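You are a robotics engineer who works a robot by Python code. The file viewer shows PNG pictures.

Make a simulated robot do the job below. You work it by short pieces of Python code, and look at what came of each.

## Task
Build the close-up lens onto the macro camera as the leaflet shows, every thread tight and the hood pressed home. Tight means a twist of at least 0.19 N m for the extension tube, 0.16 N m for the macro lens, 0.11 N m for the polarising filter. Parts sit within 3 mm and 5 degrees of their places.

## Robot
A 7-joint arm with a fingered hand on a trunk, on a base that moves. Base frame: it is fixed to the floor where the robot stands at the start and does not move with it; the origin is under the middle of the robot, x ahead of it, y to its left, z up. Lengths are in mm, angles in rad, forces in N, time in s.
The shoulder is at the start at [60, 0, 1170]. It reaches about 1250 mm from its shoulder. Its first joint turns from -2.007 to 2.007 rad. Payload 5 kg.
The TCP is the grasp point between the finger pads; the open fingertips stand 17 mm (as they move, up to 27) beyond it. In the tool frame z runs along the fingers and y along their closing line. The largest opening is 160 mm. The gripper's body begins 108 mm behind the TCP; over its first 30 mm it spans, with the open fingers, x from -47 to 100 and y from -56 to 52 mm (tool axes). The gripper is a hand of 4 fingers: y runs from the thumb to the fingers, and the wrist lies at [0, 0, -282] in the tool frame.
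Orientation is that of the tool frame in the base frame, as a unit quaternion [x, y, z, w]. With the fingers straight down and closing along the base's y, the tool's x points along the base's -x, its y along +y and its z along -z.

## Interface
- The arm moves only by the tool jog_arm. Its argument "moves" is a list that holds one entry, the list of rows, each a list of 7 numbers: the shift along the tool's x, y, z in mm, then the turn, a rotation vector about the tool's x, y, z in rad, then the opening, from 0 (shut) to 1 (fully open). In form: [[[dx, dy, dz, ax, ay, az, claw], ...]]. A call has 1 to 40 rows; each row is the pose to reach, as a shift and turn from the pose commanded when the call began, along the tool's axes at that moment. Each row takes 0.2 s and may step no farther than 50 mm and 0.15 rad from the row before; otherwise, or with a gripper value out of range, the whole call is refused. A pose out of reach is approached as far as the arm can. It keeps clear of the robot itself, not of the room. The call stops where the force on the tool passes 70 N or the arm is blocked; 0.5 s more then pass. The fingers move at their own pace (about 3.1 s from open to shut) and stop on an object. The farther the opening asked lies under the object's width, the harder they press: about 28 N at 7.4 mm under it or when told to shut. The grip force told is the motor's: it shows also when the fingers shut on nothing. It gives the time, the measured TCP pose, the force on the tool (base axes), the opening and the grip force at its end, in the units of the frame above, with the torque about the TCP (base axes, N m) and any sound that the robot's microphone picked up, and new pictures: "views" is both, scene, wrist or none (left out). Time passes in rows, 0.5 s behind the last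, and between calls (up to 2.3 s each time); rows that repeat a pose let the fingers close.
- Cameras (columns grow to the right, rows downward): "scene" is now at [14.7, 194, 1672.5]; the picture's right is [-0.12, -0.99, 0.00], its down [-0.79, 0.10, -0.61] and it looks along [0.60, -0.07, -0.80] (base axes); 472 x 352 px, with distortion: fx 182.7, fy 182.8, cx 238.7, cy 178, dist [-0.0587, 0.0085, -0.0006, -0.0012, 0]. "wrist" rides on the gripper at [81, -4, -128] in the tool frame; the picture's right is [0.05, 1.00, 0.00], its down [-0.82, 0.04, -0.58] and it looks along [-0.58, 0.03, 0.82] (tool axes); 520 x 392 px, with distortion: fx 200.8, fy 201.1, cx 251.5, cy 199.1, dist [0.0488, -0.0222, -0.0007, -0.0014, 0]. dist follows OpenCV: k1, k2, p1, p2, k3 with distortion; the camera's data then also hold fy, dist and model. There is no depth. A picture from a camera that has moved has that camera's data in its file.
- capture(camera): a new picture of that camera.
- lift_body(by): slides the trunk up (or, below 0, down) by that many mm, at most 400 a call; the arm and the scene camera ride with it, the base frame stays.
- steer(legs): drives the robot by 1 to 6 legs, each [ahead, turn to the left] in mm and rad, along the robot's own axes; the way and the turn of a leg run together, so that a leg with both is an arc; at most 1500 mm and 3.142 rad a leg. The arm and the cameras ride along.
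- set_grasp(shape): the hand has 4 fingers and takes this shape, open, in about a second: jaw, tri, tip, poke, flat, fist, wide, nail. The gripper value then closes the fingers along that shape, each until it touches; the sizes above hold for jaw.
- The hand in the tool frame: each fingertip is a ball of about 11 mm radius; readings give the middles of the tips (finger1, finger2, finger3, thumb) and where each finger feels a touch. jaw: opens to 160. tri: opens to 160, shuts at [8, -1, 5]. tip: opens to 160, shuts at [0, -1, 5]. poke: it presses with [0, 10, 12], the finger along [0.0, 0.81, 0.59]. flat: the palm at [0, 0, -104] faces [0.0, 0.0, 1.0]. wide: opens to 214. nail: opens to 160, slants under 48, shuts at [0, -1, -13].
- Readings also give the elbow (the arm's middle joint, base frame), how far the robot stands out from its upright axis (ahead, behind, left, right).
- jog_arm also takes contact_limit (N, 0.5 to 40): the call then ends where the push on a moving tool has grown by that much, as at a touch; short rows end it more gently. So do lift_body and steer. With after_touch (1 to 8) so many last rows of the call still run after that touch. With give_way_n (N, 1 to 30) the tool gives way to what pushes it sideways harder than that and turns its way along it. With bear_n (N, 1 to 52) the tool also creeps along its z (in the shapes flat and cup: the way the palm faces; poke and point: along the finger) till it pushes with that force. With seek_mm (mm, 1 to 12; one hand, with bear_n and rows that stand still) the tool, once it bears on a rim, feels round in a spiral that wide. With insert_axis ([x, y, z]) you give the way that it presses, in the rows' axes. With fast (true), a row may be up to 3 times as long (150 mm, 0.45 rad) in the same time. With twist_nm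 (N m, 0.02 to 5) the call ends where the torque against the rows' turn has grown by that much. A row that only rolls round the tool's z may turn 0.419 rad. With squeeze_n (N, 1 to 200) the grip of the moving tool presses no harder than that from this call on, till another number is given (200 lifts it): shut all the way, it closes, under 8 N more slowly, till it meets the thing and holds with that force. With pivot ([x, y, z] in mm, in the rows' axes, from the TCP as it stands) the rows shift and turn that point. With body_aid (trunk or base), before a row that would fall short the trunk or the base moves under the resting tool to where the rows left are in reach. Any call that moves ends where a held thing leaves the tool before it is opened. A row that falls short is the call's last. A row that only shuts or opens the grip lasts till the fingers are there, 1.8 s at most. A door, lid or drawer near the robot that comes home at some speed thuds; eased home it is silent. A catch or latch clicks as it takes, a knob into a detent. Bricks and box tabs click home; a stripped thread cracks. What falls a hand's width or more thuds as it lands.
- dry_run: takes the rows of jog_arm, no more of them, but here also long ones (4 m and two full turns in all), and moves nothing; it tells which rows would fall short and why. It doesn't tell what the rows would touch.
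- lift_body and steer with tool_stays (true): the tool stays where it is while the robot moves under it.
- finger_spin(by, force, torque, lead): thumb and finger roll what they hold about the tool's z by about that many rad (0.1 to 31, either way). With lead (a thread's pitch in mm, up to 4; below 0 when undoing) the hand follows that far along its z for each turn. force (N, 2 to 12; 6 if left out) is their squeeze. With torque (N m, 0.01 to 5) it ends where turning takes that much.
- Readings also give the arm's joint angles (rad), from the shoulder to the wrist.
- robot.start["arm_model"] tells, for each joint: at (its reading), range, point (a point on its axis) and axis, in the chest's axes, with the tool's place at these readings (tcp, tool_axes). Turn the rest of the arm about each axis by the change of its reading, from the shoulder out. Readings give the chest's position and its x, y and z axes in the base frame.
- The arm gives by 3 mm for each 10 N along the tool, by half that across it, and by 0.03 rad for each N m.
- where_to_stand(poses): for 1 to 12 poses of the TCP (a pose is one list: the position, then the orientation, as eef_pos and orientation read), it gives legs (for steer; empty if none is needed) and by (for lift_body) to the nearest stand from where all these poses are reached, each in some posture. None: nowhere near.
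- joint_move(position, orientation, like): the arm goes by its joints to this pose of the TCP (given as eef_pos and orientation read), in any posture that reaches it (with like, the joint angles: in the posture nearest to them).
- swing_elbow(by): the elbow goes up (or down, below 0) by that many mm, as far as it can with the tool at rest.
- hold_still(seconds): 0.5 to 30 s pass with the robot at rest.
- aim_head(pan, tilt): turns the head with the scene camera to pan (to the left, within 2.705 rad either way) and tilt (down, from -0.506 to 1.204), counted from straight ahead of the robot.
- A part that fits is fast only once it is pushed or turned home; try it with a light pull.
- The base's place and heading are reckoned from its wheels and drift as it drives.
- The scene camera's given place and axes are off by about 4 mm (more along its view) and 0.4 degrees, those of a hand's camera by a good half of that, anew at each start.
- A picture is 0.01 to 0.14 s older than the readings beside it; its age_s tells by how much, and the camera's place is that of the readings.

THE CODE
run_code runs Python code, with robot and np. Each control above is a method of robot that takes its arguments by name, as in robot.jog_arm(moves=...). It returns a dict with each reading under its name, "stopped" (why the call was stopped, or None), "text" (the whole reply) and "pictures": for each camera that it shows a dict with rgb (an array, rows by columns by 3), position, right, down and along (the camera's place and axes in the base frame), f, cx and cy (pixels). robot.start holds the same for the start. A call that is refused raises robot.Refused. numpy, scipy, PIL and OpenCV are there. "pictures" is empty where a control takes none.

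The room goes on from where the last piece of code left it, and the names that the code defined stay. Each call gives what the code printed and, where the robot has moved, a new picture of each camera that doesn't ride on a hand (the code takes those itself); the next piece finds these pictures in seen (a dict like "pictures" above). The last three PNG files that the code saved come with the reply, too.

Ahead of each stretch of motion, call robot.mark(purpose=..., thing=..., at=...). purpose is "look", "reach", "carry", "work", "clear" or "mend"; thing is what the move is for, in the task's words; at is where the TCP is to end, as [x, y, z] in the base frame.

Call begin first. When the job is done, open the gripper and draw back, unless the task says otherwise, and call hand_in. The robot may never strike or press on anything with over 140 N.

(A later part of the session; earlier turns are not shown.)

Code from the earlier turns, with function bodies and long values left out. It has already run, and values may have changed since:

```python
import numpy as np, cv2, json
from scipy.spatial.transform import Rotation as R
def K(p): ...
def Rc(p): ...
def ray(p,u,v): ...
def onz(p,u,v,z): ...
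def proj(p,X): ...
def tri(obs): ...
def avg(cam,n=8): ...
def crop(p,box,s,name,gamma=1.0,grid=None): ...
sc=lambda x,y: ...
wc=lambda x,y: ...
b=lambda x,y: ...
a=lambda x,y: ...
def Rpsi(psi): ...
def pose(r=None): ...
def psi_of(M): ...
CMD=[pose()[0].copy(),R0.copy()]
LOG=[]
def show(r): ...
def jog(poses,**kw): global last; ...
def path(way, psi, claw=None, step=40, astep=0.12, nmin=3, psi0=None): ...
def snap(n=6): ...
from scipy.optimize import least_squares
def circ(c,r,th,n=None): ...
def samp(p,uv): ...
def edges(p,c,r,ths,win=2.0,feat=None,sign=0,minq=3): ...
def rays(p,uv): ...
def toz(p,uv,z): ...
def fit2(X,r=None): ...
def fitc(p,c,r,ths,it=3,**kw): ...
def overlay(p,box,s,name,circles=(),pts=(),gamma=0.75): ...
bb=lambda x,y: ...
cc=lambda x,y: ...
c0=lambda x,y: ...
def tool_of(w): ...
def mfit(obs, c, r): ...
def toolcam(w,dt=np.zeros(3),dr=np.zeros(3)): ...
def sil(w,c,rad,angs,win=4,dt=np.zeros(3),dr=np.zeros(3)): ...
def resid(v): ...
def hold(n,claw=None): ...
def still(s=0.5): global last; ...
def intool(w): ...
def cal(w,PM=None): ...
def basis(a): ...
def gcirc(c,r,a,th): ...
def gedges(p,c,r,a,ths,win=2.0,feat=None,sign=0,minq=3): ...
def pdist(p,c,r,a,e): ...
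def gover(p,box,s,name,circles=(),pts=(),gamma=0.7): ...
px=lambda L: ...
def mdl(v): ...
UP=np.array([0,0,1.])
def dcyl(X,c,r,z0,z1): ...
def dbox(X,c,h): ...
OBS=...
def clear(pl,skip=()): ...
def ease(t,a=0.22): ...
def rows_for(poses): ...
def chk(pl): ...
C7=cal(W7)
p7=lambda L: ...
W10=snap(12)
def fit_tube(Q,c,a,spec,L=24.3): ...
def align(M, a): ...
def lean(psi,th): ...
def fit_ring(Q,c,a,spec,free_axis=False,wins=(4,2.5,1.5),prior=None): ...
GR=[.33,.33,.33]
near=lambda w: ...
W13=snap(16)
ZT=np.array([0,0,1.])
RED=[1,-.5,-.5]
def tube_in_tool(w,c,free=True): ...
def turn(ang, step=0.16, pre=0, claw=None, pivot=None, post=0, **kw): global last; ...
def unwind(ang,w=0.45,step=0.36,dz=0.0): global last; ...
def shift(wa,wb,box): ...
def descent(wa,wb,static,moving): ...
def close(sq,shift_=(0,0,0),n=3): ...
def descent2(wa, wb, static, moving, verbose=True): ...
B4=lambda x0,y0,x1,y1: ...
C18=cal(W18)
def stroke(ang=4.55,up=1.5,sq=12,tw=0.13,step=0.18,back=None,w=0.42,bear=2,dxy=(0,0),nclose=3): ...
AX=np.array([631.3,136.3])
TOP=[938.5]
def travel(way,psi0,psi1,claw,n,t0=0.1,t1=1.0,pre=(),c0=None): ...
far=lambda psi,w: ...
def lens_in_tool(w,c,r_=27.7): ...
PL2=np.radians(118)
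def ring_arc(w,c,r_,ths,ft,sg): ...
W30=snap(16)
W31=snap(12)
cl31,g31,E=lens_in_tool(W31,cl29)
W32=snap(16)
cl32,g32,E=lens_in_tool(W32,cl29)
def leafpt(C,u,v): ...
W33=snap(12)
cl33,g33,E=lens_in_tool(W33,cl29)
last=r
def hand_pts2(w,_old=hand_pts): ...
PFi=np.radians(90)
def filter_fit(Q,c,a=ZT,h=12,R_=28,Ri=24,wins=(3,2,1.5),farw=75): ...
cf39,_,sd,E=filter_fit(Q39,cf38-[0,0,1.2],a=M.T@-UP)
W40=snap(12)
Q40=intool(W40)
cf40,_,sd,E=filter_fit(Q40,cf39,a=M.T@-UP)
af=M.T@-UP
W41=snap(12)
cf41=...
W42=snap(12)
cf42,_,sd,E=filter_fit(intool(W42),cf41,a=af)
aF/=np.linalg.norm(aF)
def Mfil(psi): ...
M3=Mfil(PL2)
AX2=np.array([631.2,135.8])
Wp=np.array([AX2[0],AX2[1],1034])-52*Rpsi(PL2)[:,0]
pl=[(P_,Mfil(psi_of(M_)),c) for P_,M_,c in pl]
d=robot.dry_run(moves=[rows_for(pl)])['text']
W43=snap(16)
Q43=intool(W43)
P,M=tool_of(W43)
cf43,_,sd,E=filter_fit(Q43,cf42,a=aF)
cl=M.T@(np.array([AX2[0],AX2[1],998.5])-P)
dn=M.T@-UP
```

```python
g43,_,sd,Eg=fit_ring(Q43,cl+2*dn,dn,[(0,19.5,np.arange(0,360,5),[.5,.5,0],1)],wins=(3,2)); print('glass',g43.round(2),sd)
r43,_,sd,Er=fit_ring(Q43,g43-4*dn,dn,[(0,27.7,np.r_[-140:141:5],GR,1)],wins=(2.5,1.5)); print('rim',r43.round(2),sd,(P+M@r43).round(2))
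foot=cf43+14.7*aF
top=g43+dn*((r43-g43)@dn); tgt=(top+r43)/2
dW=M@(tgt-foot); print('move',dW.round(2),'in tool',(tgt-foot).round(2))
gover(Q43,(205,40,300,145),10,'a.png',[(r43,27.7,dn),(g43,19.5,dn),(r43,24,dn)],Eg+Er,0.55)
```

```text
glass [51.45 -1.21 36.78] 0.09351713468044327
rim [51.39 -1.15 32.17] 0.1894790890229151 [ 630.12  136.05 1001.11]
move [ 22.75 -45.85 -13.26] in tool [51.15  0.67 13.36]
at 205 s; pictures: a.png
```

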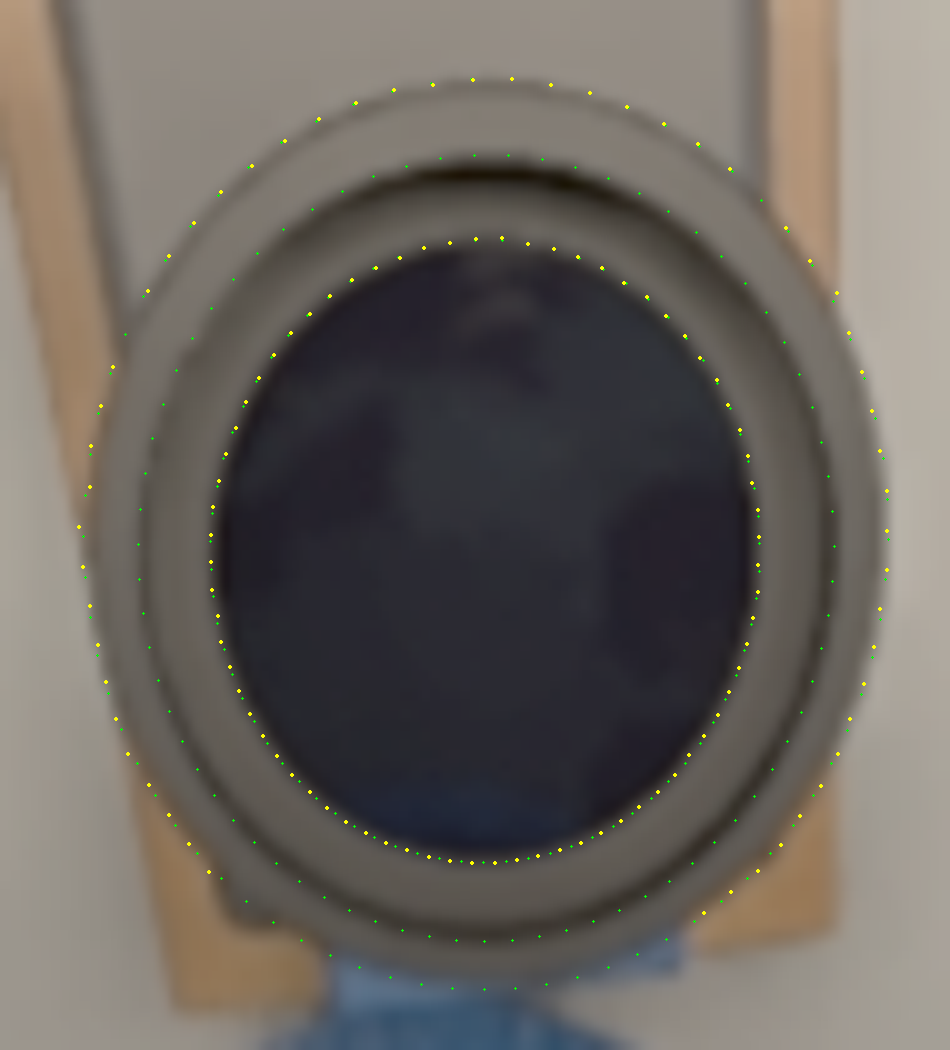

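```python
pl=[(CMD[0]+dW*np.array([1,1,0])*ease(min(1,i/6),.4)-[0,0,7*ease(max(0,(i-3)/5),.4)],M3,0.) for i in range(1,9)]
r=jog(pl)
W44=snap(16); Q44=intool(W44); P4,M4=tool_of(W44); print('moved',P4-P,'read',np.array(last['eef_pos'])-W43['P'])
cf44,_,sd,E=filter_fit(Q44,cf43,a=aF); print('filter',cf44.round(2),sd)
cl=foot+(13.3-7)*aF
gover(Q44,(200,100,310,225),9,'a.png',[(cf44+12*aF,28,aF),(cl,27.7,aF),(cl+44.5*aF,28,aF),(cl+87*aF,27,aF)],[],0.55)
```

```text
t 207.1 stop: None | pos [630.4, 136.2, 1025.8] psi 117.9 zax [-0.0216 -0.0127 -0.9997] F [0.6, 0.5, -0.1] M [0.03, -0.01, 0.0] w 51.8 g 6.2
  tips [[30.5, 98.1, 3.6], [-0.4, 34.6, 6.2], [-30.0, 95.3, 4.2], [0.3, -40.0, 3.6]] q [0.489, 0.609, 0.942, 1.958, -0.625, 0.923, -2.848]
   {'touch': [None, [1.0, 26.0, 5.6], None, [-0.4, -30.3, 4.8]], "joints allow a turn about the tool's z of": [6.283, -0.524]}
moved [ 25.68231555 -46.08391463  -7.09599716] read [ 23.3 -45.5  -6.3]
filter [ 0.49 -1.46  3.83] 0.2744194147196951
at 207 s; pictures: scene, a.png
```

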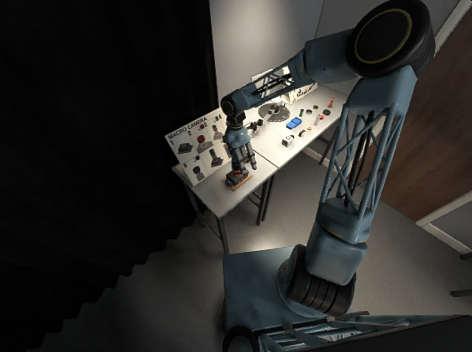

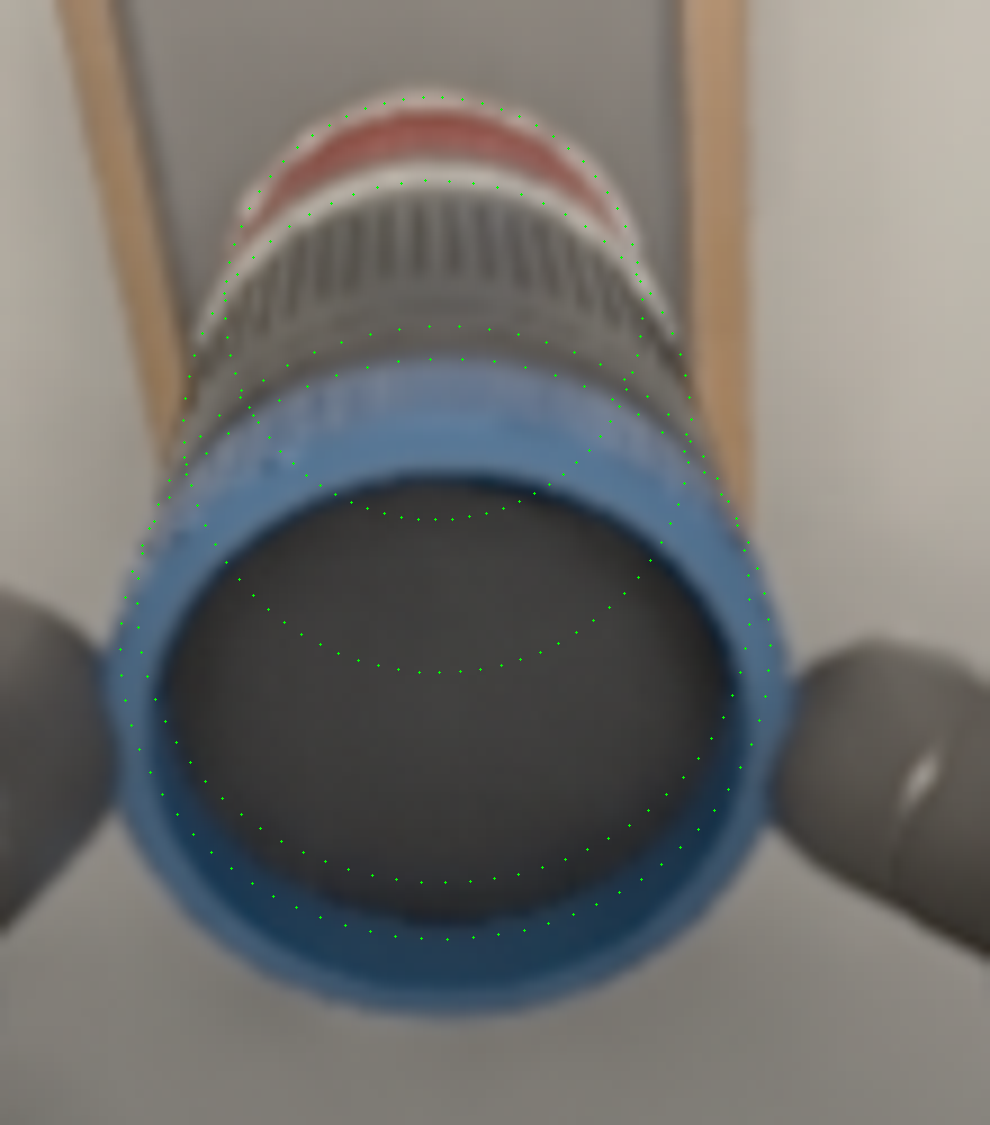

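```python
def ring_arc2(w,c,r_,a,ths,ft,sg):
    Q=intool(w); c=np.array(c,float)
    for win in (2.5,1.5):
        e=gedges(Q,c,r_,a,ths,win=win,feat=ft,sign=sg,minq=1.0)
        o=least_squares(lambda v:pdist(Q,[v[0],v[1],c[2]],r_,a,e),c[:2],loss='soft_l1',f_scale=.2); c[:2]=o.x
    return c
# reference offsets from the time the lens was in the hand and seated (W33)
def stack_axis(w,zr,a,c0=(0,0)):
    c0=np.array([c0[0],c0[1],zr])
    s=ring_arc2(w,c0+44.3*a,28,a,np.arange(-50,51,5),GR,1)-44.3*a
    t=ring_arc2(w,c0+85.6*a,27,a,np.arange(-50,51,5),RED,-1)-85.6*a
    return s,t
for w,c in ((W32,cl32),(W33,cl33),(W31,cl31)):
    s,t=stack_axis(w,c[2],tool_of(w)[1].T@-UP,c[:2]); print('ref',(s-c).round(2),(t-c).round(2))
s,t=stack_axis(W44,25.5,M4.T@-UP,(0,-2)); want=foot+(25.5-foot[2])*aF; print('now',(s-want).round(2),(t-want).round(2))
```

```text
ref [-0.24 -0.1   0.  ] [-0.25 -0.28 -0.  ]
ref [-0.29 -0.27  0.  ] [-0.57 -0.25  0.  ]
ref [-0.45 -0.14  0.  ] [-0.31 -0.09 -0.  ]
now [-0.66  0.12  0.  ] [-0.58  0.09  0.  ]
at 207 s; pictures: none, as the robot has not moved
```

```python
A=CMD[0]+Rpsi(PL2)@np.array([-0.3,0.3,0])
pl=[(A-[0,0,z],M3,0.) for z in (1.5,3,4.5,5.7,6.9,8,9,10,11,12)]
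r=jog(pl,contact_limit=2.5)
CMD[0]=np.array([A[0],A[1],last['eef_pos'][2]]); CMD[1]=M3.copy()
W45=snap(16); Q45=intool(W45); P5,M5=tool_of(W45); dz=W44['P'][2]-last['eef_pos'][2]; print('down',dz,P4[2]-P5[2])
cf45,a45,sd,E=fit_ring(Q45,cf43,aF,[(0,28,180+np.arange(-75,76,5),[1,0,0],1),(0,24,np.arange(-85,86,5),GR,1)],wins=(2,1.5),free_axis=True); print('filter free',cf45.round(2),a45.round(4),sd)
cf45,_,sd,E=filter_fit(Q45,cf43,a=aF); print('filter',cf45.round(2),sd)
zr=25.5-dz; s,t=stack_axis(W45,zr,M5.T@-UP,(0,-2)); want=cf45+(zr-cf45[2])*aF; print('now',(s-want).round(2),(t-want).round(2))
crop(W45,(200,100,310,225),9,'a.png',0.55)
```

```text
t 208.8 stop: stopped in row 6: the force on the tool changed by as much as was asked; the commanded pose now lies on the row's line, as far along as the tool got | pos [629.4, 136.5, 1018.2] psi 117.9 zax [-0.0223 -0.0099 -0.9997] F [-0.2, 0.1, -2.1] M [0.05, -0.04, 0.0] w 51.8 g 6.5
  tips [[30.5, 98.1, 3.6], [-0.4, 34.6, 6.2], [-30.0, 95.3, 4.2], [0.3, -40.0, 3.6]] q [0.482, 0.618, 0.934, 1.965, -0.635, 0.909, -2.84]
   {'touch': [None, [1.1, 26.3, 5.7], None, [-0.5, -30.6, 3.2]], "joints allow a turn about the tool's z of": [6.283, -0.524], 'stopped in row 6': "the force on the tool changed by as much as was asked; the commanded pose now lies on the row's line, as far along as the tool got"}
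down 7.599999999999909 8.377800344497814
filter free [ 0.64 -1.4   3.82] [ 0.0114 -0.0282  0.9995] 0.18685061131665726
filter [ 1.07 -1.46  3.59] 0.5734619864484634
now [-0.41 -0.23  0.  ] [-0.46 -0.2   0.  ]
at 209 s; pictures: scene, a.png
```

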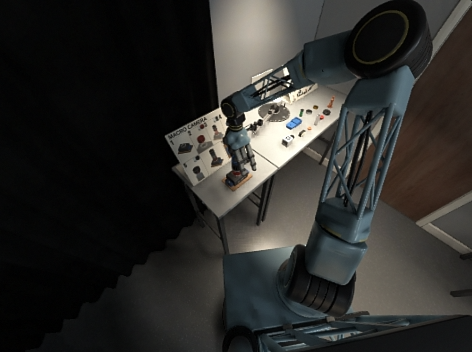

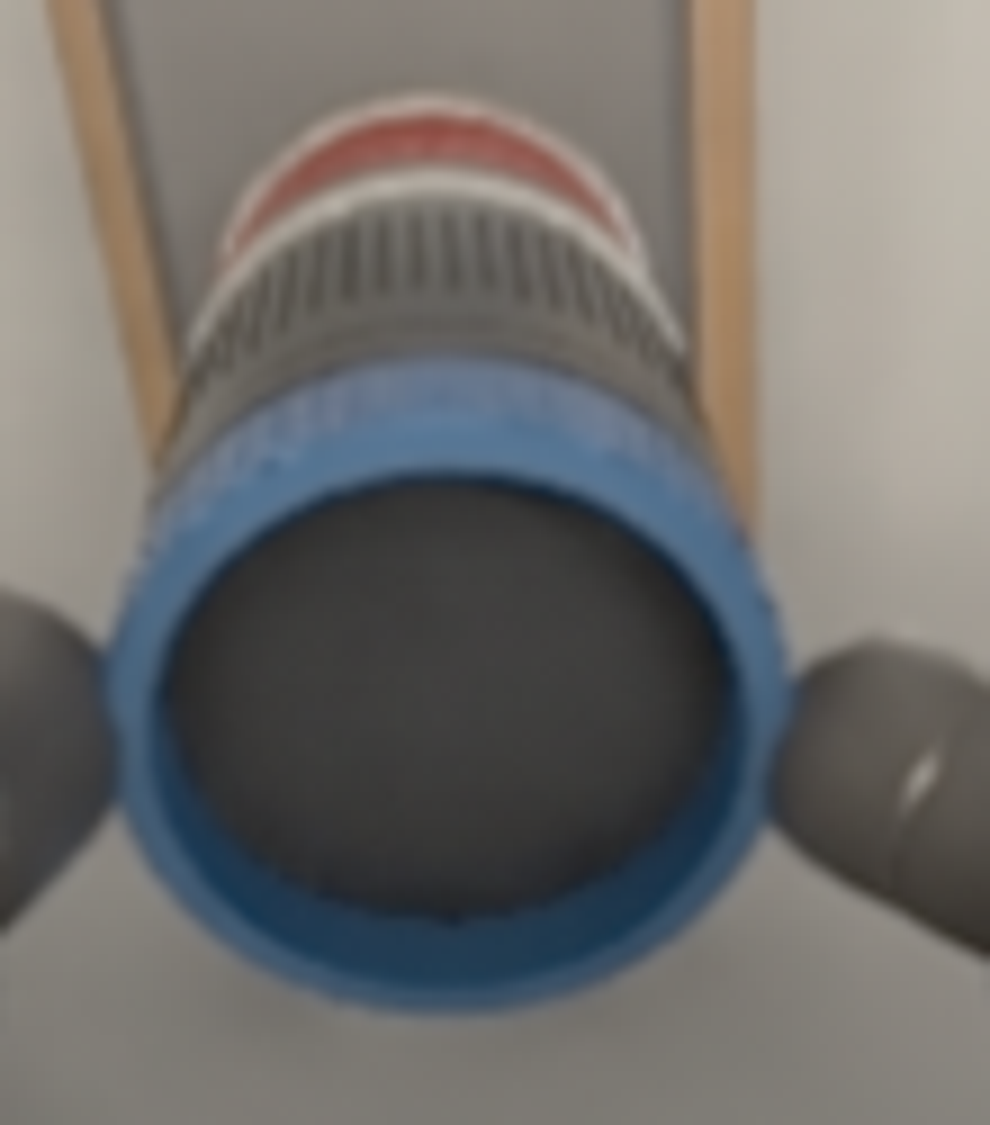

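```python
robot.mark(purpose='work',thing='polarising filter',at=[630.5,136.,1016.])
cpiv=np.array([0.2,-1.6,10.]); C0w=CMD[0]+M3@cpiv; n=39; ang=5.2
pl=hold(1)
for i in range(1,n+1):
    Mx=R.from_rotvec([0,0,-ang*ease(i/n,0.09)]).as_matrix()@M3; pl.append((C0w-Mx@cpiv,Mx,0.))
chk(pl)
r=jog(pl,bear_n=2,twist_nm=0.10); CMD[0][2]=last['eef_pos'][2]
W46=snap(16); Q46=intool(W46); P6,M6=tool_of(W46)
cf46,_,sd,E=fit_ring(Q46,cf43,aF,[(0,28,180+np.arange(-75,76,5),[1,0,0],1),(0,24,np.arange(-85,86,5),GR,1)],wins=(2,1.5)); print('filter',cf46.round(2),sd,(P6+M6@cf46).round(2),'was',(P5+M5@cf43).round(2))
crop(W46,(200,100,310,225),9,'a.png',0.55)
```

```text
rows 40 max step 0.2 max turn 0.147
t 217.2 stop: None | pos [631.6, 134.8, 1016.6] psi 179.8 zax [ 0.004  -0.022  -0.9998] F [2.3, -1.8, 0.9] M [-0.02, -0.02, 0.04] w 51.5 g 6.4
  tips [[30.5, 98.1, 3.6], [0.2, 35.6, 5.3], [-30.0, 95.3, 4.2], [0.3, -40.0, 3.6]] q [-0.501, 0.44, -0.316, 1.981, 0.166, 0.747, 1.667]
   {'touch': [None, [0.4, 26.2, 6.2], None, [-1.3, -29.1, 4.4]], "joints allow a turn about the tool's z of": [2.094, -5.76]}
filter [-0.09 -0.74  3.33] 0.18540347382572256 [ 630.88  134.88 1013.3 ] was [ 630.12  137.12 1013.59]
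at 217 s; pictures: scene, a.png
```

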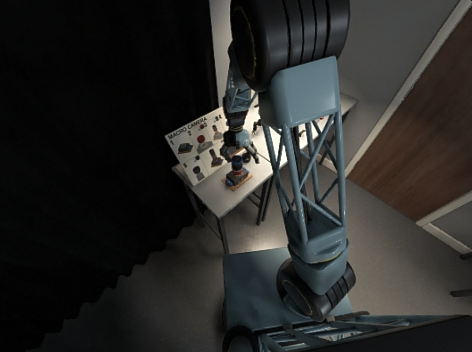

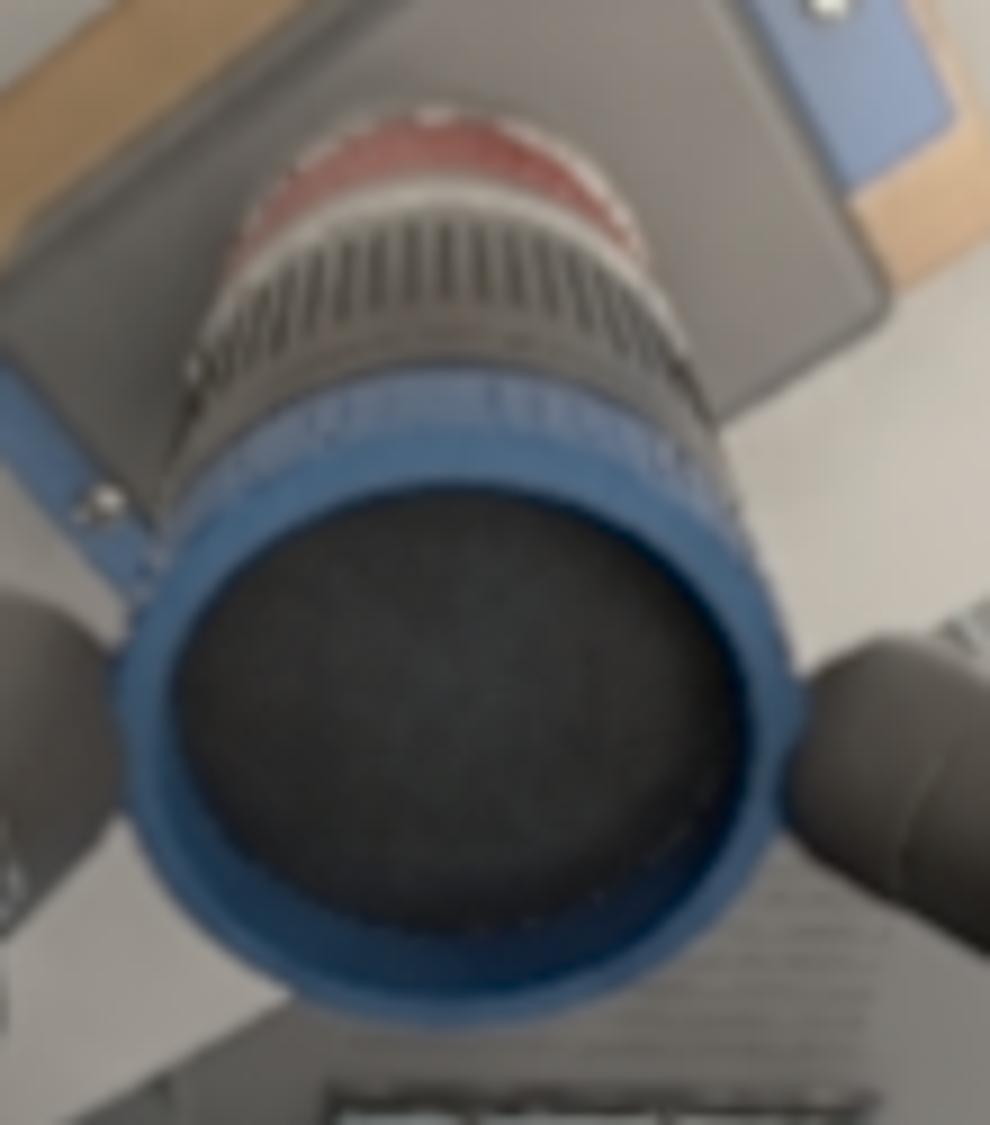

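```python
Mc=CMD[1].copy(); C0w=CMD[0]+Mc@cpiv; n=13; ang=1.6; pl=[]
for i in range(1,n+1):
    e=ease(i/n,0.15); Mx=R.from_rotvec([0,0,-ang*e]).as_matrix()@Mc; pl.append((C0w+e*np.array([0.3,-0.3,0])-Mx@cpiv,Mx,0.))
chk(pl)
r=jog(pl,bear_n=2,twist_nm=0.10); CMD[0][2]=last['eef_pos'][2]
assert r['stopped'] is None
W47=snap(12)
# let go and level the hand on the stack's axis
Cw=CMD[0]+CMD[1]@cpiv; Ml=Rpsi(psi_of(CMD[1])); Pl=np.array([Cw[0],Cw[1],CMD[0][2]-0.5])-Ml@np.array([0,0.0,0])
r=jog(hold(1,0.42)+[(Pl,Ml,0.42)])
rows=[[0,0,0,0,0,float(-6.8*ease(i/22,0.15)),0.42] for i in range(1,23)]
r=robot.jog_arm(moves=[rows]); last=r; LOG.append(r); show(r); CMD[1]=Rpsi(psi_of(Ml)+6.8)
W48=snap(16); Q48=intool(W48); P8,M8=tool_of(W48)
FS=[(0,28,180+np.arange(-100,101,5),[1,0,0],1),(0,24,np.arange(-85,86,5),GR,1)]
cf48,_,sd,E=fit_ring(Q48,[0,0,2],ZT,FS,wins=(3,2,1.5)); print('filter',cf48.round(2),sd,(P8+M8@cf48).round(2))
c_,a_,sd,E=fit_ring(Q48,cf48,ZT,FS,wins=(1.5,),free_axis=True); print('axis',(M8@a_).round(4))
gover(Q48,(200,100,310,225),9,'a.png',[(cf48,28,ZT),(cf48,24,ZT)],E,0.55)
```

```text
rows 13 max step 0.2 max turn 0.145
t 220.1 stop: None | pos [629.3, 136.6, 1016.5] psi 88.1 zax [-0.0184 -0.0011 -0.9998] F [-0.4, -0.7, 2.0] M [-0.02, -0.01, 0.01] w 51.6 g 6.0
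  tips [[30.5, 98.1, 3.6], [0.1, 33.7, 5.8], [-30.0, 95.3, 4.2], [0.3, -40.0, 3.6]] q [-0.78, 0.522, -0.688, 1.969, 0.45, 0.827, 3.012]
   {'touch': [None, [1.3, 26.2, 6.0], None, [-1.5, -29.2, 4.4]], "joints allow a turn about the tool's z of": [0.524, -6.283]}
t 221.8 stop: None | pos [630.4, 135.7, 1014.8] psi 88.2 zax [-0.0014 -0.0014 -1.    ] F [-0.3, -1.3, 0.1] M [0.01, -0.01, -0.01] w 67.4 g 0.1
  tips [[30.3, 122.5, -14.3], [0.4, 44.5, 5.2], [-30.5, 123.5, -14.8], [-0.2, -46.7, 4.5]] q [-0.803, 0.525, -0.714, 1.979, 0.469, 0.81, 2.997]
   {"joints allow a turn about the tool's z of": [0.524, -6.283]}
t 226.8 stop: None | pos [630.2, 135.5, 1014.9] psi 117.6 zax [ 2.7e-03  7.0e-04 -1.0e+00] F [0.2, -0.9, 0.3] M [0.01, 0.0, -0.05] w 67.4 g 0.0
  tips [[29.8, 123.6, -13.1], [0.4, 44.5, 5.2], [-30.5, 123.5, -14.8], [-0.2, -46.7, 4.5]] q [0.459, 0.588, 0.883, 1.983, -0.606, 0.855, -2.864]
   {"joints allow a turn about the tool's z of": [6.283, -0.524]}
filter [-1.55 -0.47  2.08] 0.17970372142326008 [ 631.    136.13 1012.32]
axis [ 0.0078 -0.0046 -1.    ]
at 227 s; pictures: scene, a.png
```

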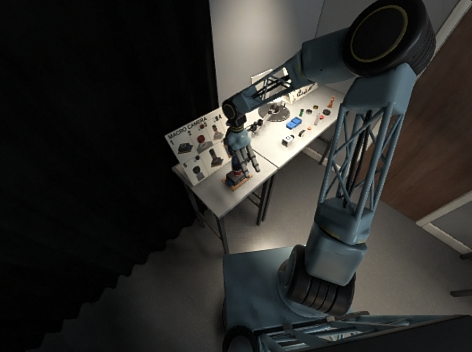

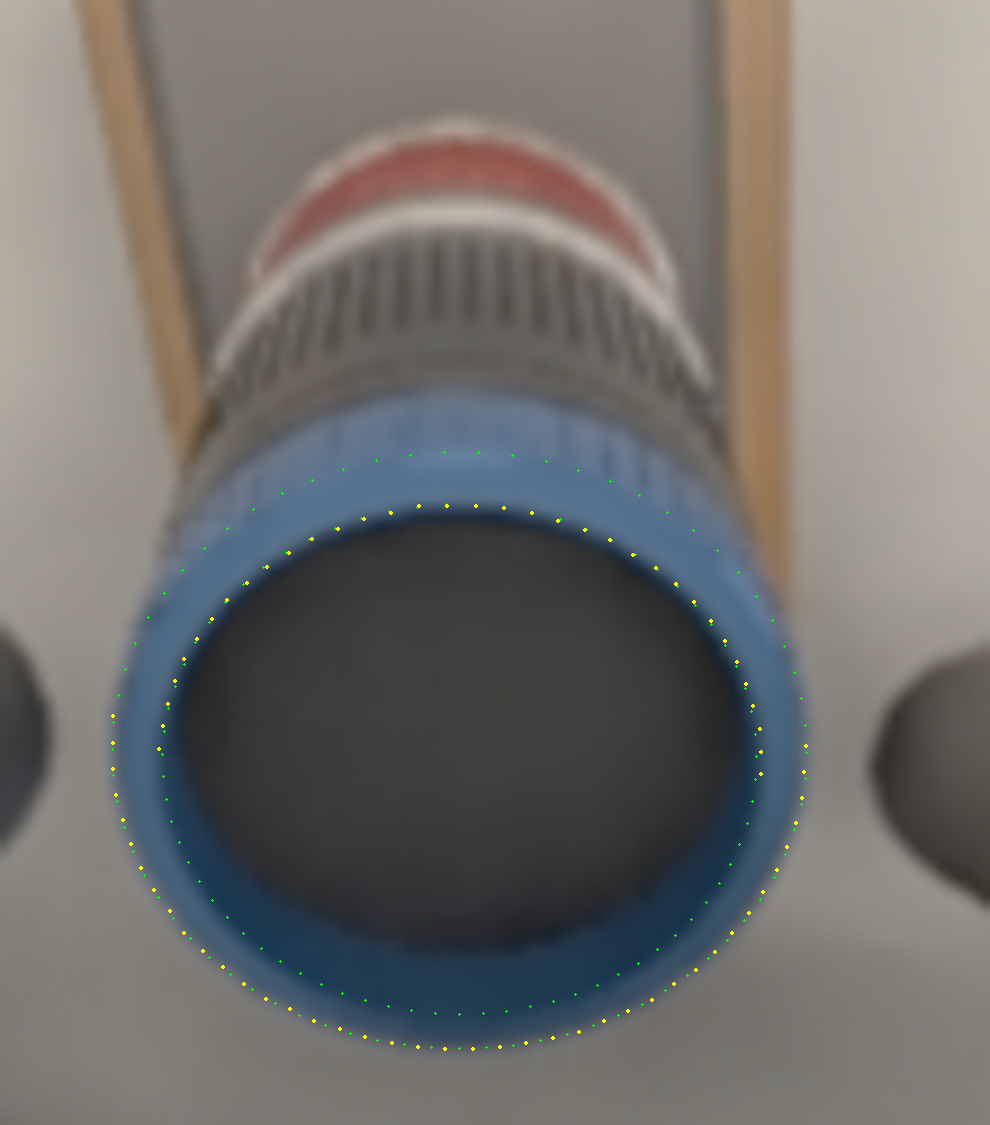

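```python
r=close(8,(-1.3,-0.4,0.3),3)
r=turn(6.8,step=0.2,pre=1,bear_n=1.5,twist_nm=0.09)
W49=snap(12); Q49=intool(W49); P9,M9=tool_of(W49)
cf49,_,sd,E=fit_ring(Q49,[0,0,2],ZT,[(0,28,180+np.arange(-70,71,5),[1,0,0],1),(0,24,np.arange(-85,86,5),GR,1)],wins=(3,2,1.5)); print('filter',cf49.round(2),sd,(P9+M9@cf49).round(2),last['eef_pos'][2]-cf49[2])
crop(W49,(200,100,310,225),9,'a.png',0.55)
```

```text
t 227.9 stop: None | pos [631.0, 135.7, 1014.7] psi 117.7 zax [ 7.0e-04 -2.7e-03 -1.0e+00] F [-0.3, -0.1, -0.4] M [-0.01, -0.01, 0.06] w 52.2 g 8.4
  tips [[29.6, 121.5, -11.9], [0.2, 37.1, 6.3], [-30.4, 124.1, -15.0], [0.0, -39.7, 4.5]] q [0.456, 0.588, 0.883, 1.981, -0.606, 0.855, -2.864]
   {'mean force': [-0.01, -0.09, 0.09], 'touch': [None, [-1.0, 27.6, 6.4], None, [0.9, -27.2, 4.2]], "joints allow a turn about the tool's z of": [6.283, -0.524]}
t 236.4 stop: None | pos [631.0, 136.2, 1012.4] psi 87.9 zax [ 0.0015  0.0042 -1.    ] F [0.0, -0.9, 0.8] M [-0.01, 0.04, 0.06] w 51.7 g 8.0
  tips [[29.9, 94.3, 3.5], [0.1, 36.6, 5.7], [-30.0, 100.8, 3.0], [-0.4, -38.2, 4.4]] q [-0.812, 0.529, -0.726, 1.983, 0.489, 0.805, 2.985]
   {'touch': [None, [-1.1, 27.7, 5.5], None, [1.1, -27.6, 4.0]], "joints allow a turn about the tool's z of": [0.524, -6.283]}
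filter [-0.44  0.2   0.88] 0.3646874280998201 [ 630.83  136.48 1010.68] 1011.5182333311568
at 236 s; pictures: scene, a.png
```

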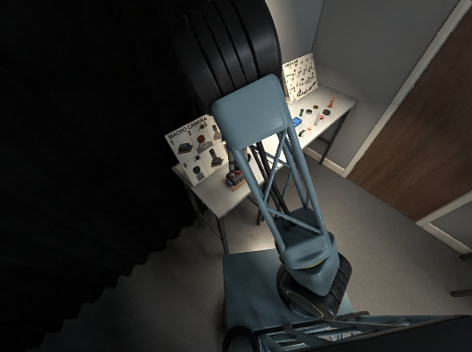

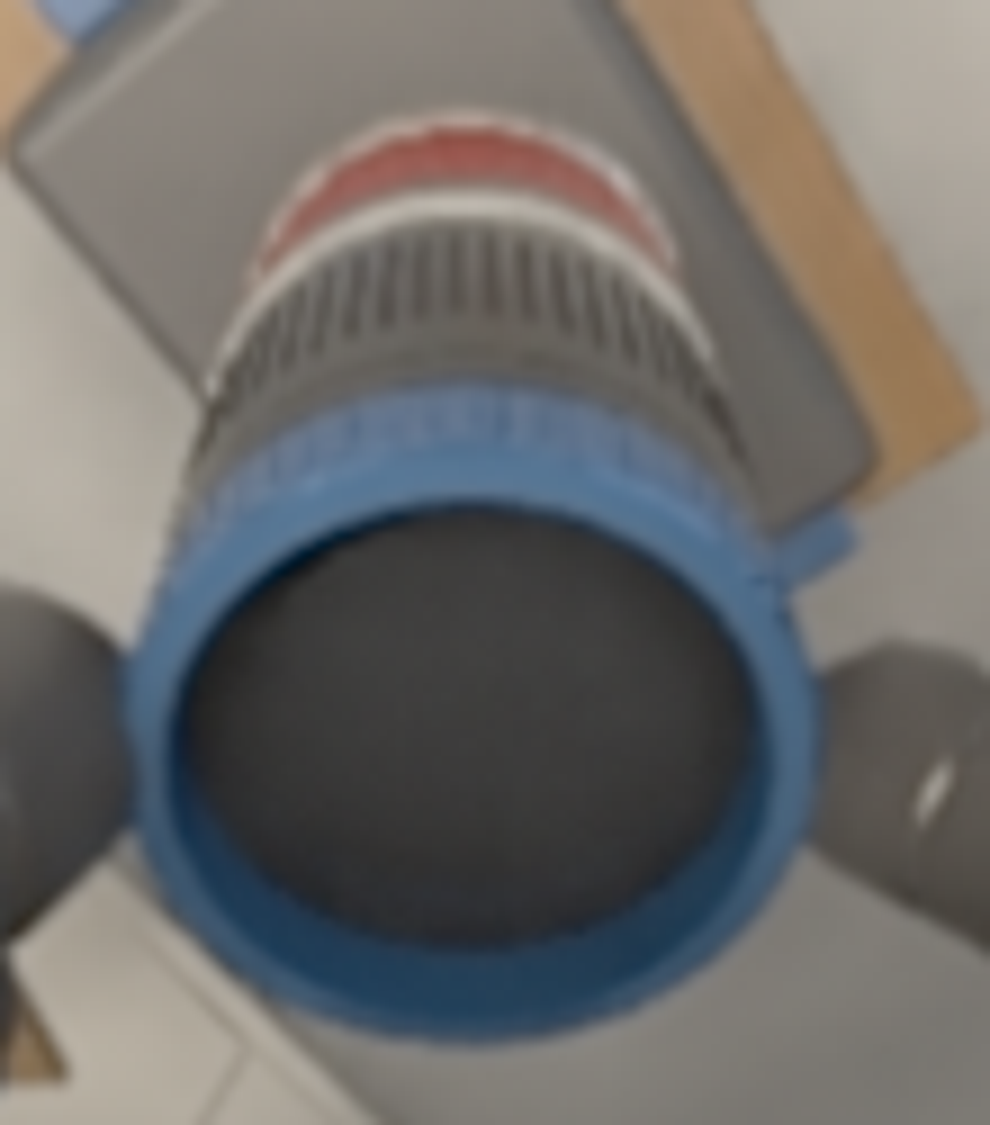

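```python
r=unwind(6.0,0.42,step=0.38)
r=close(8,(0,0,-1.3),3)
r=turn(5.6,step=0.165,pre=1,bear_n=1.5,twist_nm=0.09)
W50=snap(12); Q50=intool(W50); P9,M9=tool_of(W50)
cf50,_,sd,E=fit_ring(Q50,[0,0,2],ZT,[(0,28,180+np.arange(-70,71,5),[1,0,0],1),(0,24,np.arange(-85,86,5),GR,1)],wins=(3,2,1.5)); print('filter',cf50.round(2),sd,(P9+M9@cf50).round(2),last['eef_pos'][2]-cf50[2])
crop(W50,(200,100,310,225),9,'a.png',0.55)
```

```text
t 242.0 stop: None | pos [631.2, 136.9, 1010.6] psi 72.0 zax [ 0.0016  0.0012 -1.    ] F [-0.1, -0.5, -0.3] M [0.0, 0.0, -0.02] w 66.9 g 0.0
  tips [[29.7, 125.0, -14.8], [0.0, 44.9, 6.2], [-30.3, 124.8, -15.2], [0.1, -46.5, 3.6]] q [0.278, 0.506, 0.637, 1.983, -0.421, 0.784, -2.222]
   {"joints allow a turn about the tool's z of": [6.283, -1.396]}
t 243.0 stop: None | pos [632.3, 136.4, 1013.4] psi 71.8 zax [ 0.0016  0.0012 -1.    ] F [-0.4, -0.7, 1.0] M [0.03, 0.02, 0.0] w 51.5 g 6.4
  tips [[29.7, 125.0, -14.8], [-0.2, 36.7, 6.1], [-30.3, 124.8, -15.2], [0.1, -38.9, 4.8]] q [0.278, 0.504, 0.637, 1.981, -0.419, 0.787, -2.22]
   {'mean force': [0.25, -0.14, 0.14], 'touch': [None, [0.2, 27.7, 5.8], None, [0.3, -28.3, 3.7]], "joints allow a turn about the tool's z of": [6.283, -1.396]}
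t 251.0 stop: stopped in row 38: the torque grew by the amount asked; the commanded pose is now the measured one | pos [631.1, 136.2, 1011.1] psi 126.0 zax [ 9.0e-04  1.8e-03 -1.0e+00] F [-1.3, -0.4, 0.7] M [-0.04, 0.02, -0.17] w 51.2 g 7.9
  tips [[29.3, 94.8, 5.3], [-0.2, 36.7, 6.1], [-30.4, 95.1, 4.6], [0.2, -36.8, 4.3]] q [-0.728, 0.499, -0.613, 1.983, 0.405, 0.778, 2.391]
   {'touch': [None, [0.3, 28.0, 6.0], None, [0.6, -27.3, 4.0]], "joints allow a turn about the tool's z of": [1.222, -6.283], 'stopped in row 38': 'the torque grew by the amount asked; the commanded pose is now the measured one'}
filter [-0.08  0.78  0.22] 0.1834956669394335 [ 631.27  135.63 1012.37] 1010.8799457553191
at 251 s; pictures: scene, a.png
```

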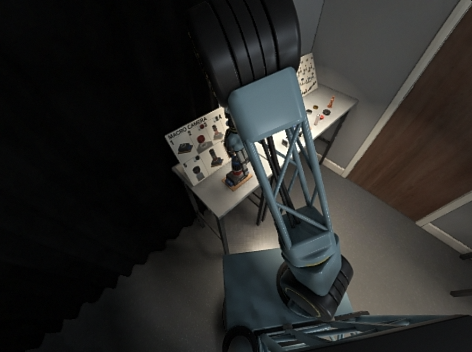

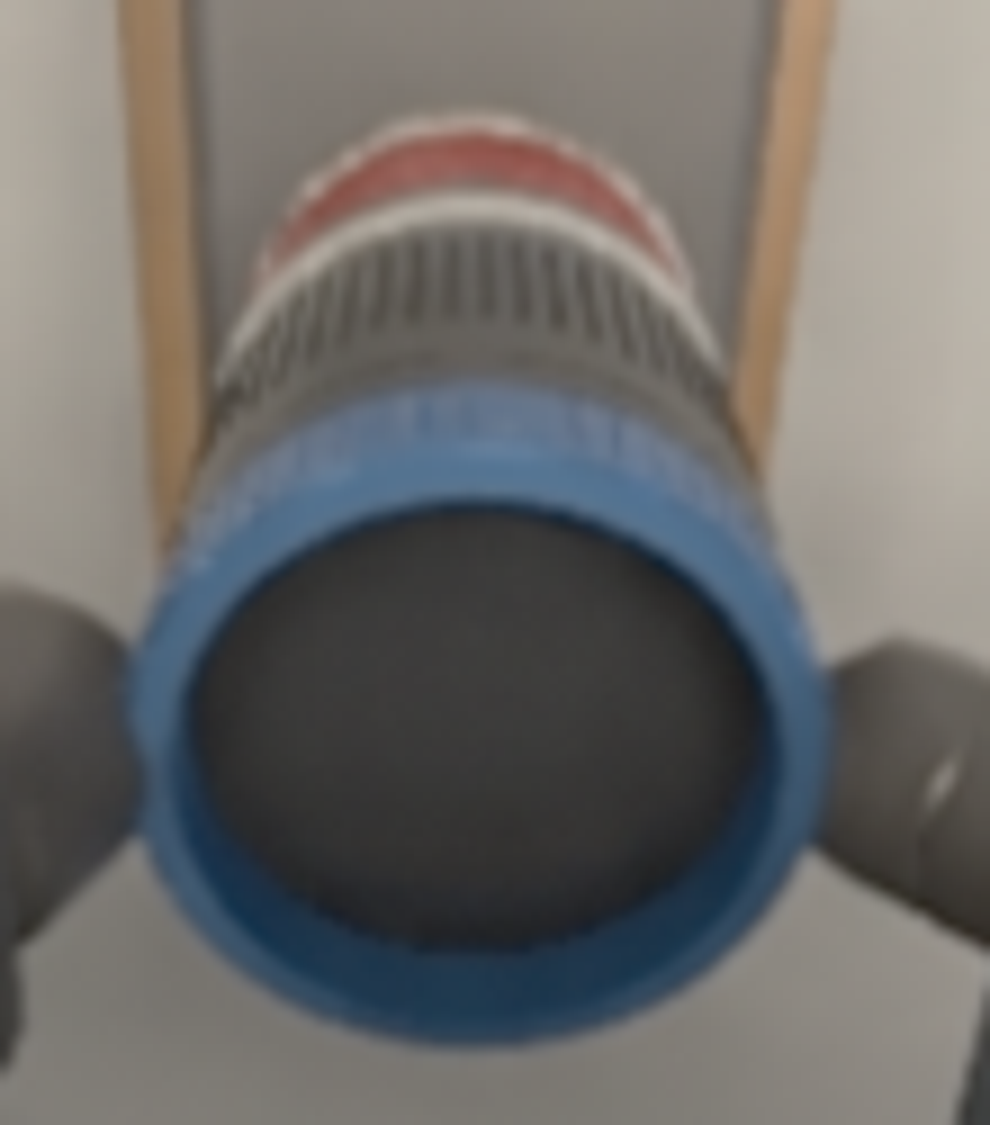

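```python
r=turn(0.058,step=0.029,post=1)
```

```text
t 251.6 stop: None | pos [631.1, 136.2, 1011.2] psi 123.3 zax [ 0. -0. -1.] F [-1.1, -1.6, 0.2] M [-0.01, 0.03, 0.21] w 51.2 g 8.8
  tips [[29.3, 94.8, 5.3], [-0.2, 36.7, 6.1], [-30.4, 95.1, 4.6], [0.2, -36.8, 4.3]] q [-0.738, 0.504, -0.627, 1.981, 0.412, 0.784, 2.436]
   {'touch': [None, [-0.4, 28.0, 6.3], None, [0.9, -26.5, 4.3]], "joints allow a turn about the tool's z of": [1.222, -6.283]}
at 252 s; pictures: scene
```

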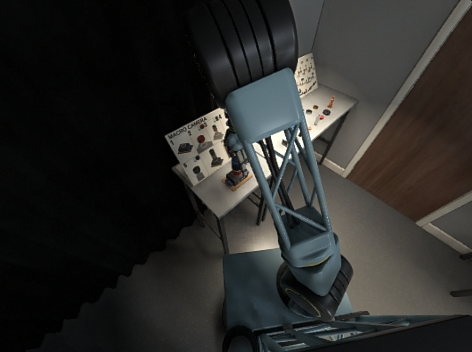

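```python
C30=cal(W30); C10=cal(W10); C13=cal(W13)
VH=[C30,C18,C7,C13,C10]
Hh=np.array([766,69,884.,28.9])
for win in (4,2.5,1.5):
    EE=[]
    for C in VH:
        h=np.degrees(np.arctan2(Hh[1]-C['position'][1],Hh[0]-C['position'][0]))
        EE.append((C,gedges(C,Hh[:3],Hh[3],UP,h+np.arange(-85,86,6),win=win,feat=GR,sign=1)))
    o=least_squares(lambda v:np.concatenate([pdist(C,v[:3],v[3],UP,e) for C,e in EE]),Hh,loss='soft_l1',f_scale=.5); Hh=o.x; print(Hh.round(2),np.std(o.fun).round(2))
HC=Hh[:3].copy(); OBS['hood']=lambda X:dcyl(X,HC,29,850,HC[2]); TOP[0]=1012
for d in range(120,250,10):
    c=clear([(np.array([HC[0],HC[1],z]),Rpsi(np.radians(d)),c) for z in (876,900,940,1000) for c in (0,0.5)],skip=('hood','table')); print(d,{k:v[0] for k,v in c.items() if v[0]<60})
gover(C18,(5,45,135,150),8,'a.png',[(HC,Hh[3],UP),([HC[0],HC[1],857],27,UP),([HC[0],HC[1],851],24,UP)],[],0.5)
gover(C13,(225,222,290,282),14,'b.png',[(HC,Hh[3],UP),([HC[0],HC[1],857],27,UP),([HC[0],HC[1],851],24,UP)],[],0.5)
```

```text
[766.16  67.73 885.26  28.93] 0.96
[765.96  67.37 884.6   29.48] 0.75
[765.9   67.19 884.51  29.62] 0.51
120 {'body': 24.0, 'clamps': 13.1, 'board': 15.2, 'leaflet': -5.1, 'stack': 54.3}
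130 {'body': 42.1, 'clamps': 29.6, 'board': 29.1, 'leaflet': -5.4}
140 {'body': 59.2, 'clamps': 46.4, 'board': 45.2, 'leaflet': -3.9}
150 {'board': 55.6, 'leaflet': -0.7}
160 {'board': 49.6, 'leaflet': 4.2}
170 {'board': 43.3, 'leaflet': 10.6}
180 {'body': 54.3, 'clamps': 56.4, 'board': 37.0, 'leaflet': 18.3}
190 {'body': 44.2, 'clamps': 48.7, 'board': 29.8, 'leaflet': 27.1, 'stack': 53.6}
200 {'body': 32.9, 'clamps': 38.9, 'board': 21.6, 'leaflet': 32.5, 'stack': 50.4}
210 {'body': 20.1, 'clamps': 28.9, 'board': 14.1, 'leaflet': 37.5, 'stack': 43.8}
220 {'body': 7.0, 'clamps': 17.7, 'board': 8.4, 'leaflet': 33.3, 'stack': 31.4}
230 {'body': -5.1, 'clamps': 5.8, 'board': 6.6, 'leaflet': 19.2, 'gonio': 55.9, 'stack': 22.1}
240 {'body': -6.4, 'clamps': -4.4, 'board': 8.2, 'leaflet': 4.3, 'gonio': 57.9, 'stack': 17.5}
at 252 s; pictures: a.png, b.png
```

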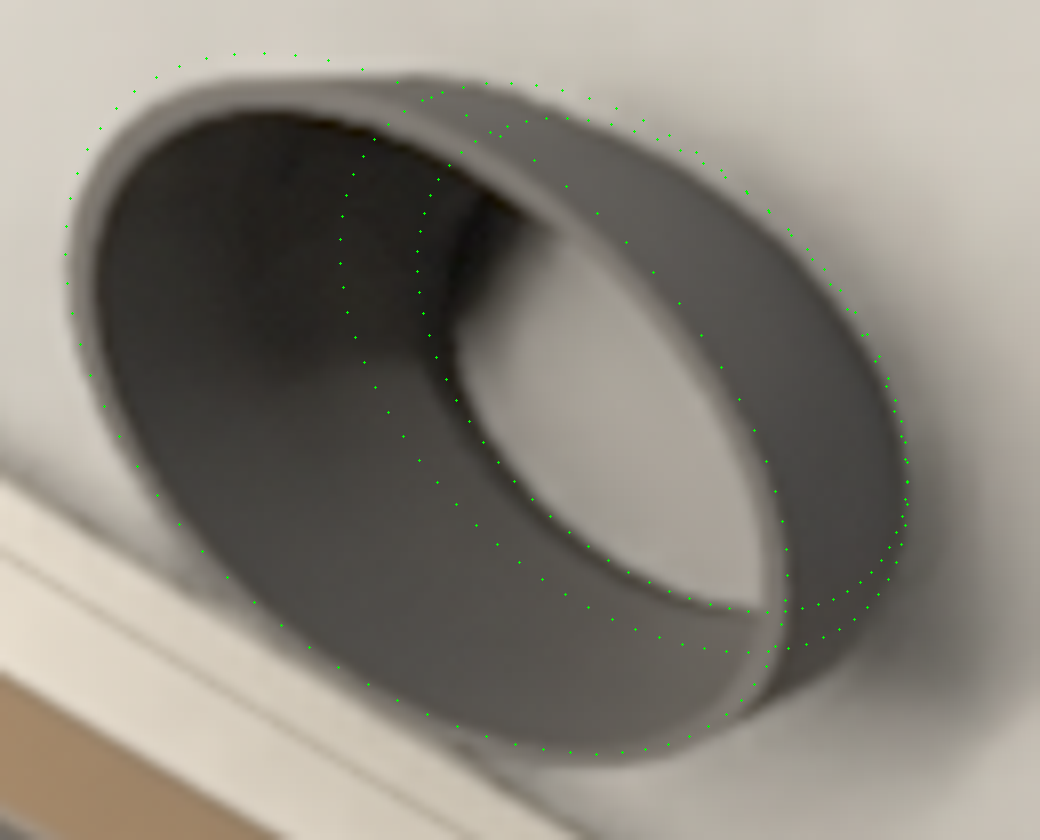

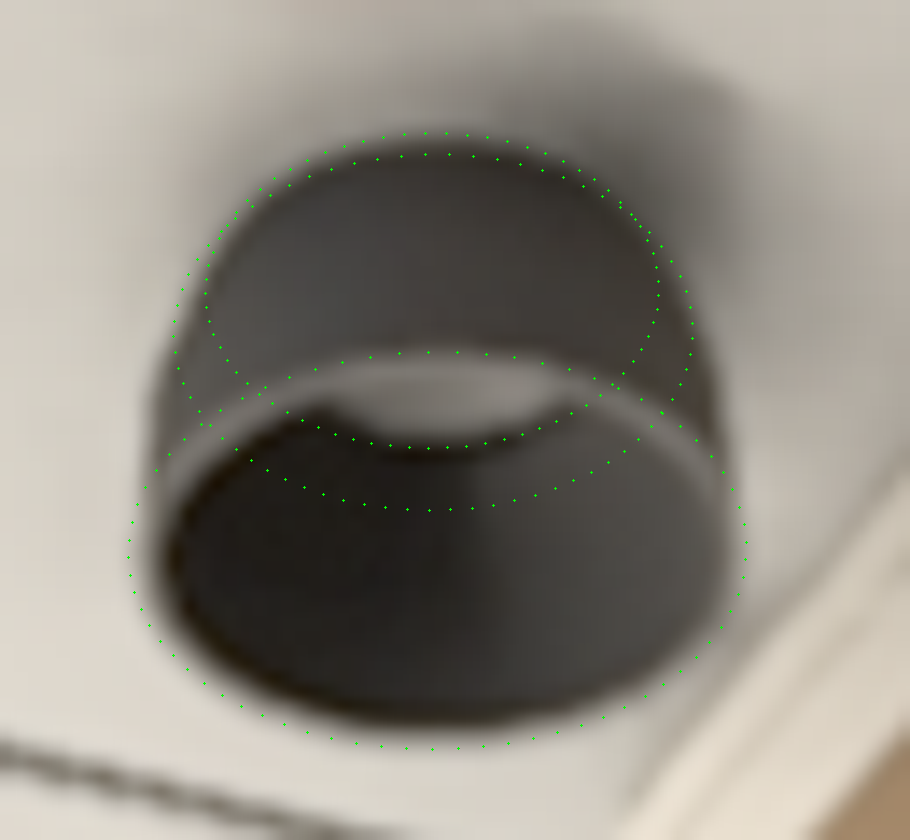

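```python
CMD[0]=np.array([631.2,135.9,1011.0])
PH=np.radians(200); p0=psi_of(CMD[1]); Hh_=np.array([HC[0],HC[1],920.])
pl=travel([(CMD[0][0],CMD[0][1],1058),(Hh_[0],Hh_[1],1058),Hh_],p0,PH,0.52,22,t0=0.05,t1=0.7,pre=hold(1,0.46),c0=0.46)
chk(pl); print(clear(pl)); print([clear([p_])['stack'][0] for p_ in pl])
d=robot.dry_run(moves=[rows_for(pl)])['text']; print(d); assert 'every row' in d
assert min(v[0] for v in clear(pl).values())>6
robot.mark(purpose='reach',thing='hood',at=[float(HC[0]),float(HC[1]),877.])
r=jog(pl)
W51=snap(16); Q51=intool(W51); P,M=tool_of(W51); print(Hh_,P)
ch,_,sd,E=fit_ring(Q51,M.T@(HC-P),ZT,[(0,28.8,180+np.arange(-90,91,5),GR,1)],wins=(3,2)); print(ch.round(2),sd,(P+M@ch).round(2))
gover(Q51,(205,105,300,210),10,'a.png',[(ch,28.8,ZT),(ch+27*ZT,27,ZT)],E,0.5)
crop(W51,(0,0,520,392),2,'b.png',0.6)
```

```text
rows 23 max step 18.7 max turn 0.111
{'table': (52.8, 22), 'body': (40.1, 22), 'clamps': (52.1, 22), 'board': (54.8, 22), 'hood': (26.4, 22), 'leaflet': (57.6, 22), 'gonio': (93.1, 22), 'box': (135.1, 22), 'stack': (8.3, 0)}
[8.3, 8.7, 9.2, 11.3, 17.4, 26.2, 34.3, 44.1, 51.1, 57.8, 65.6, 72.4, 77.7, 74.8, 67.6, 64.2, 60.6, 57.9, 57.8, 57.8, 55.1, 53.3, 52.8]
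every row is in reach
fingertips at the last pose, as now bent (base frame): [[828.0, -10.0, 916.0], [779.0, 35.0, 915.0], [772.0, -31.0, 916.0], [754.0, 103.0, 917.0]]
t 257.7 stop: None | pos [767.1, 68.4, 921.0] psi -159.9 zax [ 8.2e-03 -6.0e-04 -1.0e+00] F [0.2, -0.1, -0.9] M [0.0, 0.03, -0.02] w 81.8 g 0.0
  tips [[30.5, 124.8, -14.9], [0.1, 52.2, 6.4], [-29.8, 125.2, -15.1], [0.5, -53.7, 4.5]] q [-0.291, 0.75, -0.272, 1.67, 0.269, 0.752, 1.11]
   {"joints allow a turn about the tool's z of": [2.443, -5.061]}
[765.8968694   67.19320514 920.        ] [767.09615192  67.40885356 920.41072315]
[-0.36  0.56 32.45] 0.10144915132942026 [767.15  66.71 887.96]
at 258 s; pictures: scene, a.png, b.png
```

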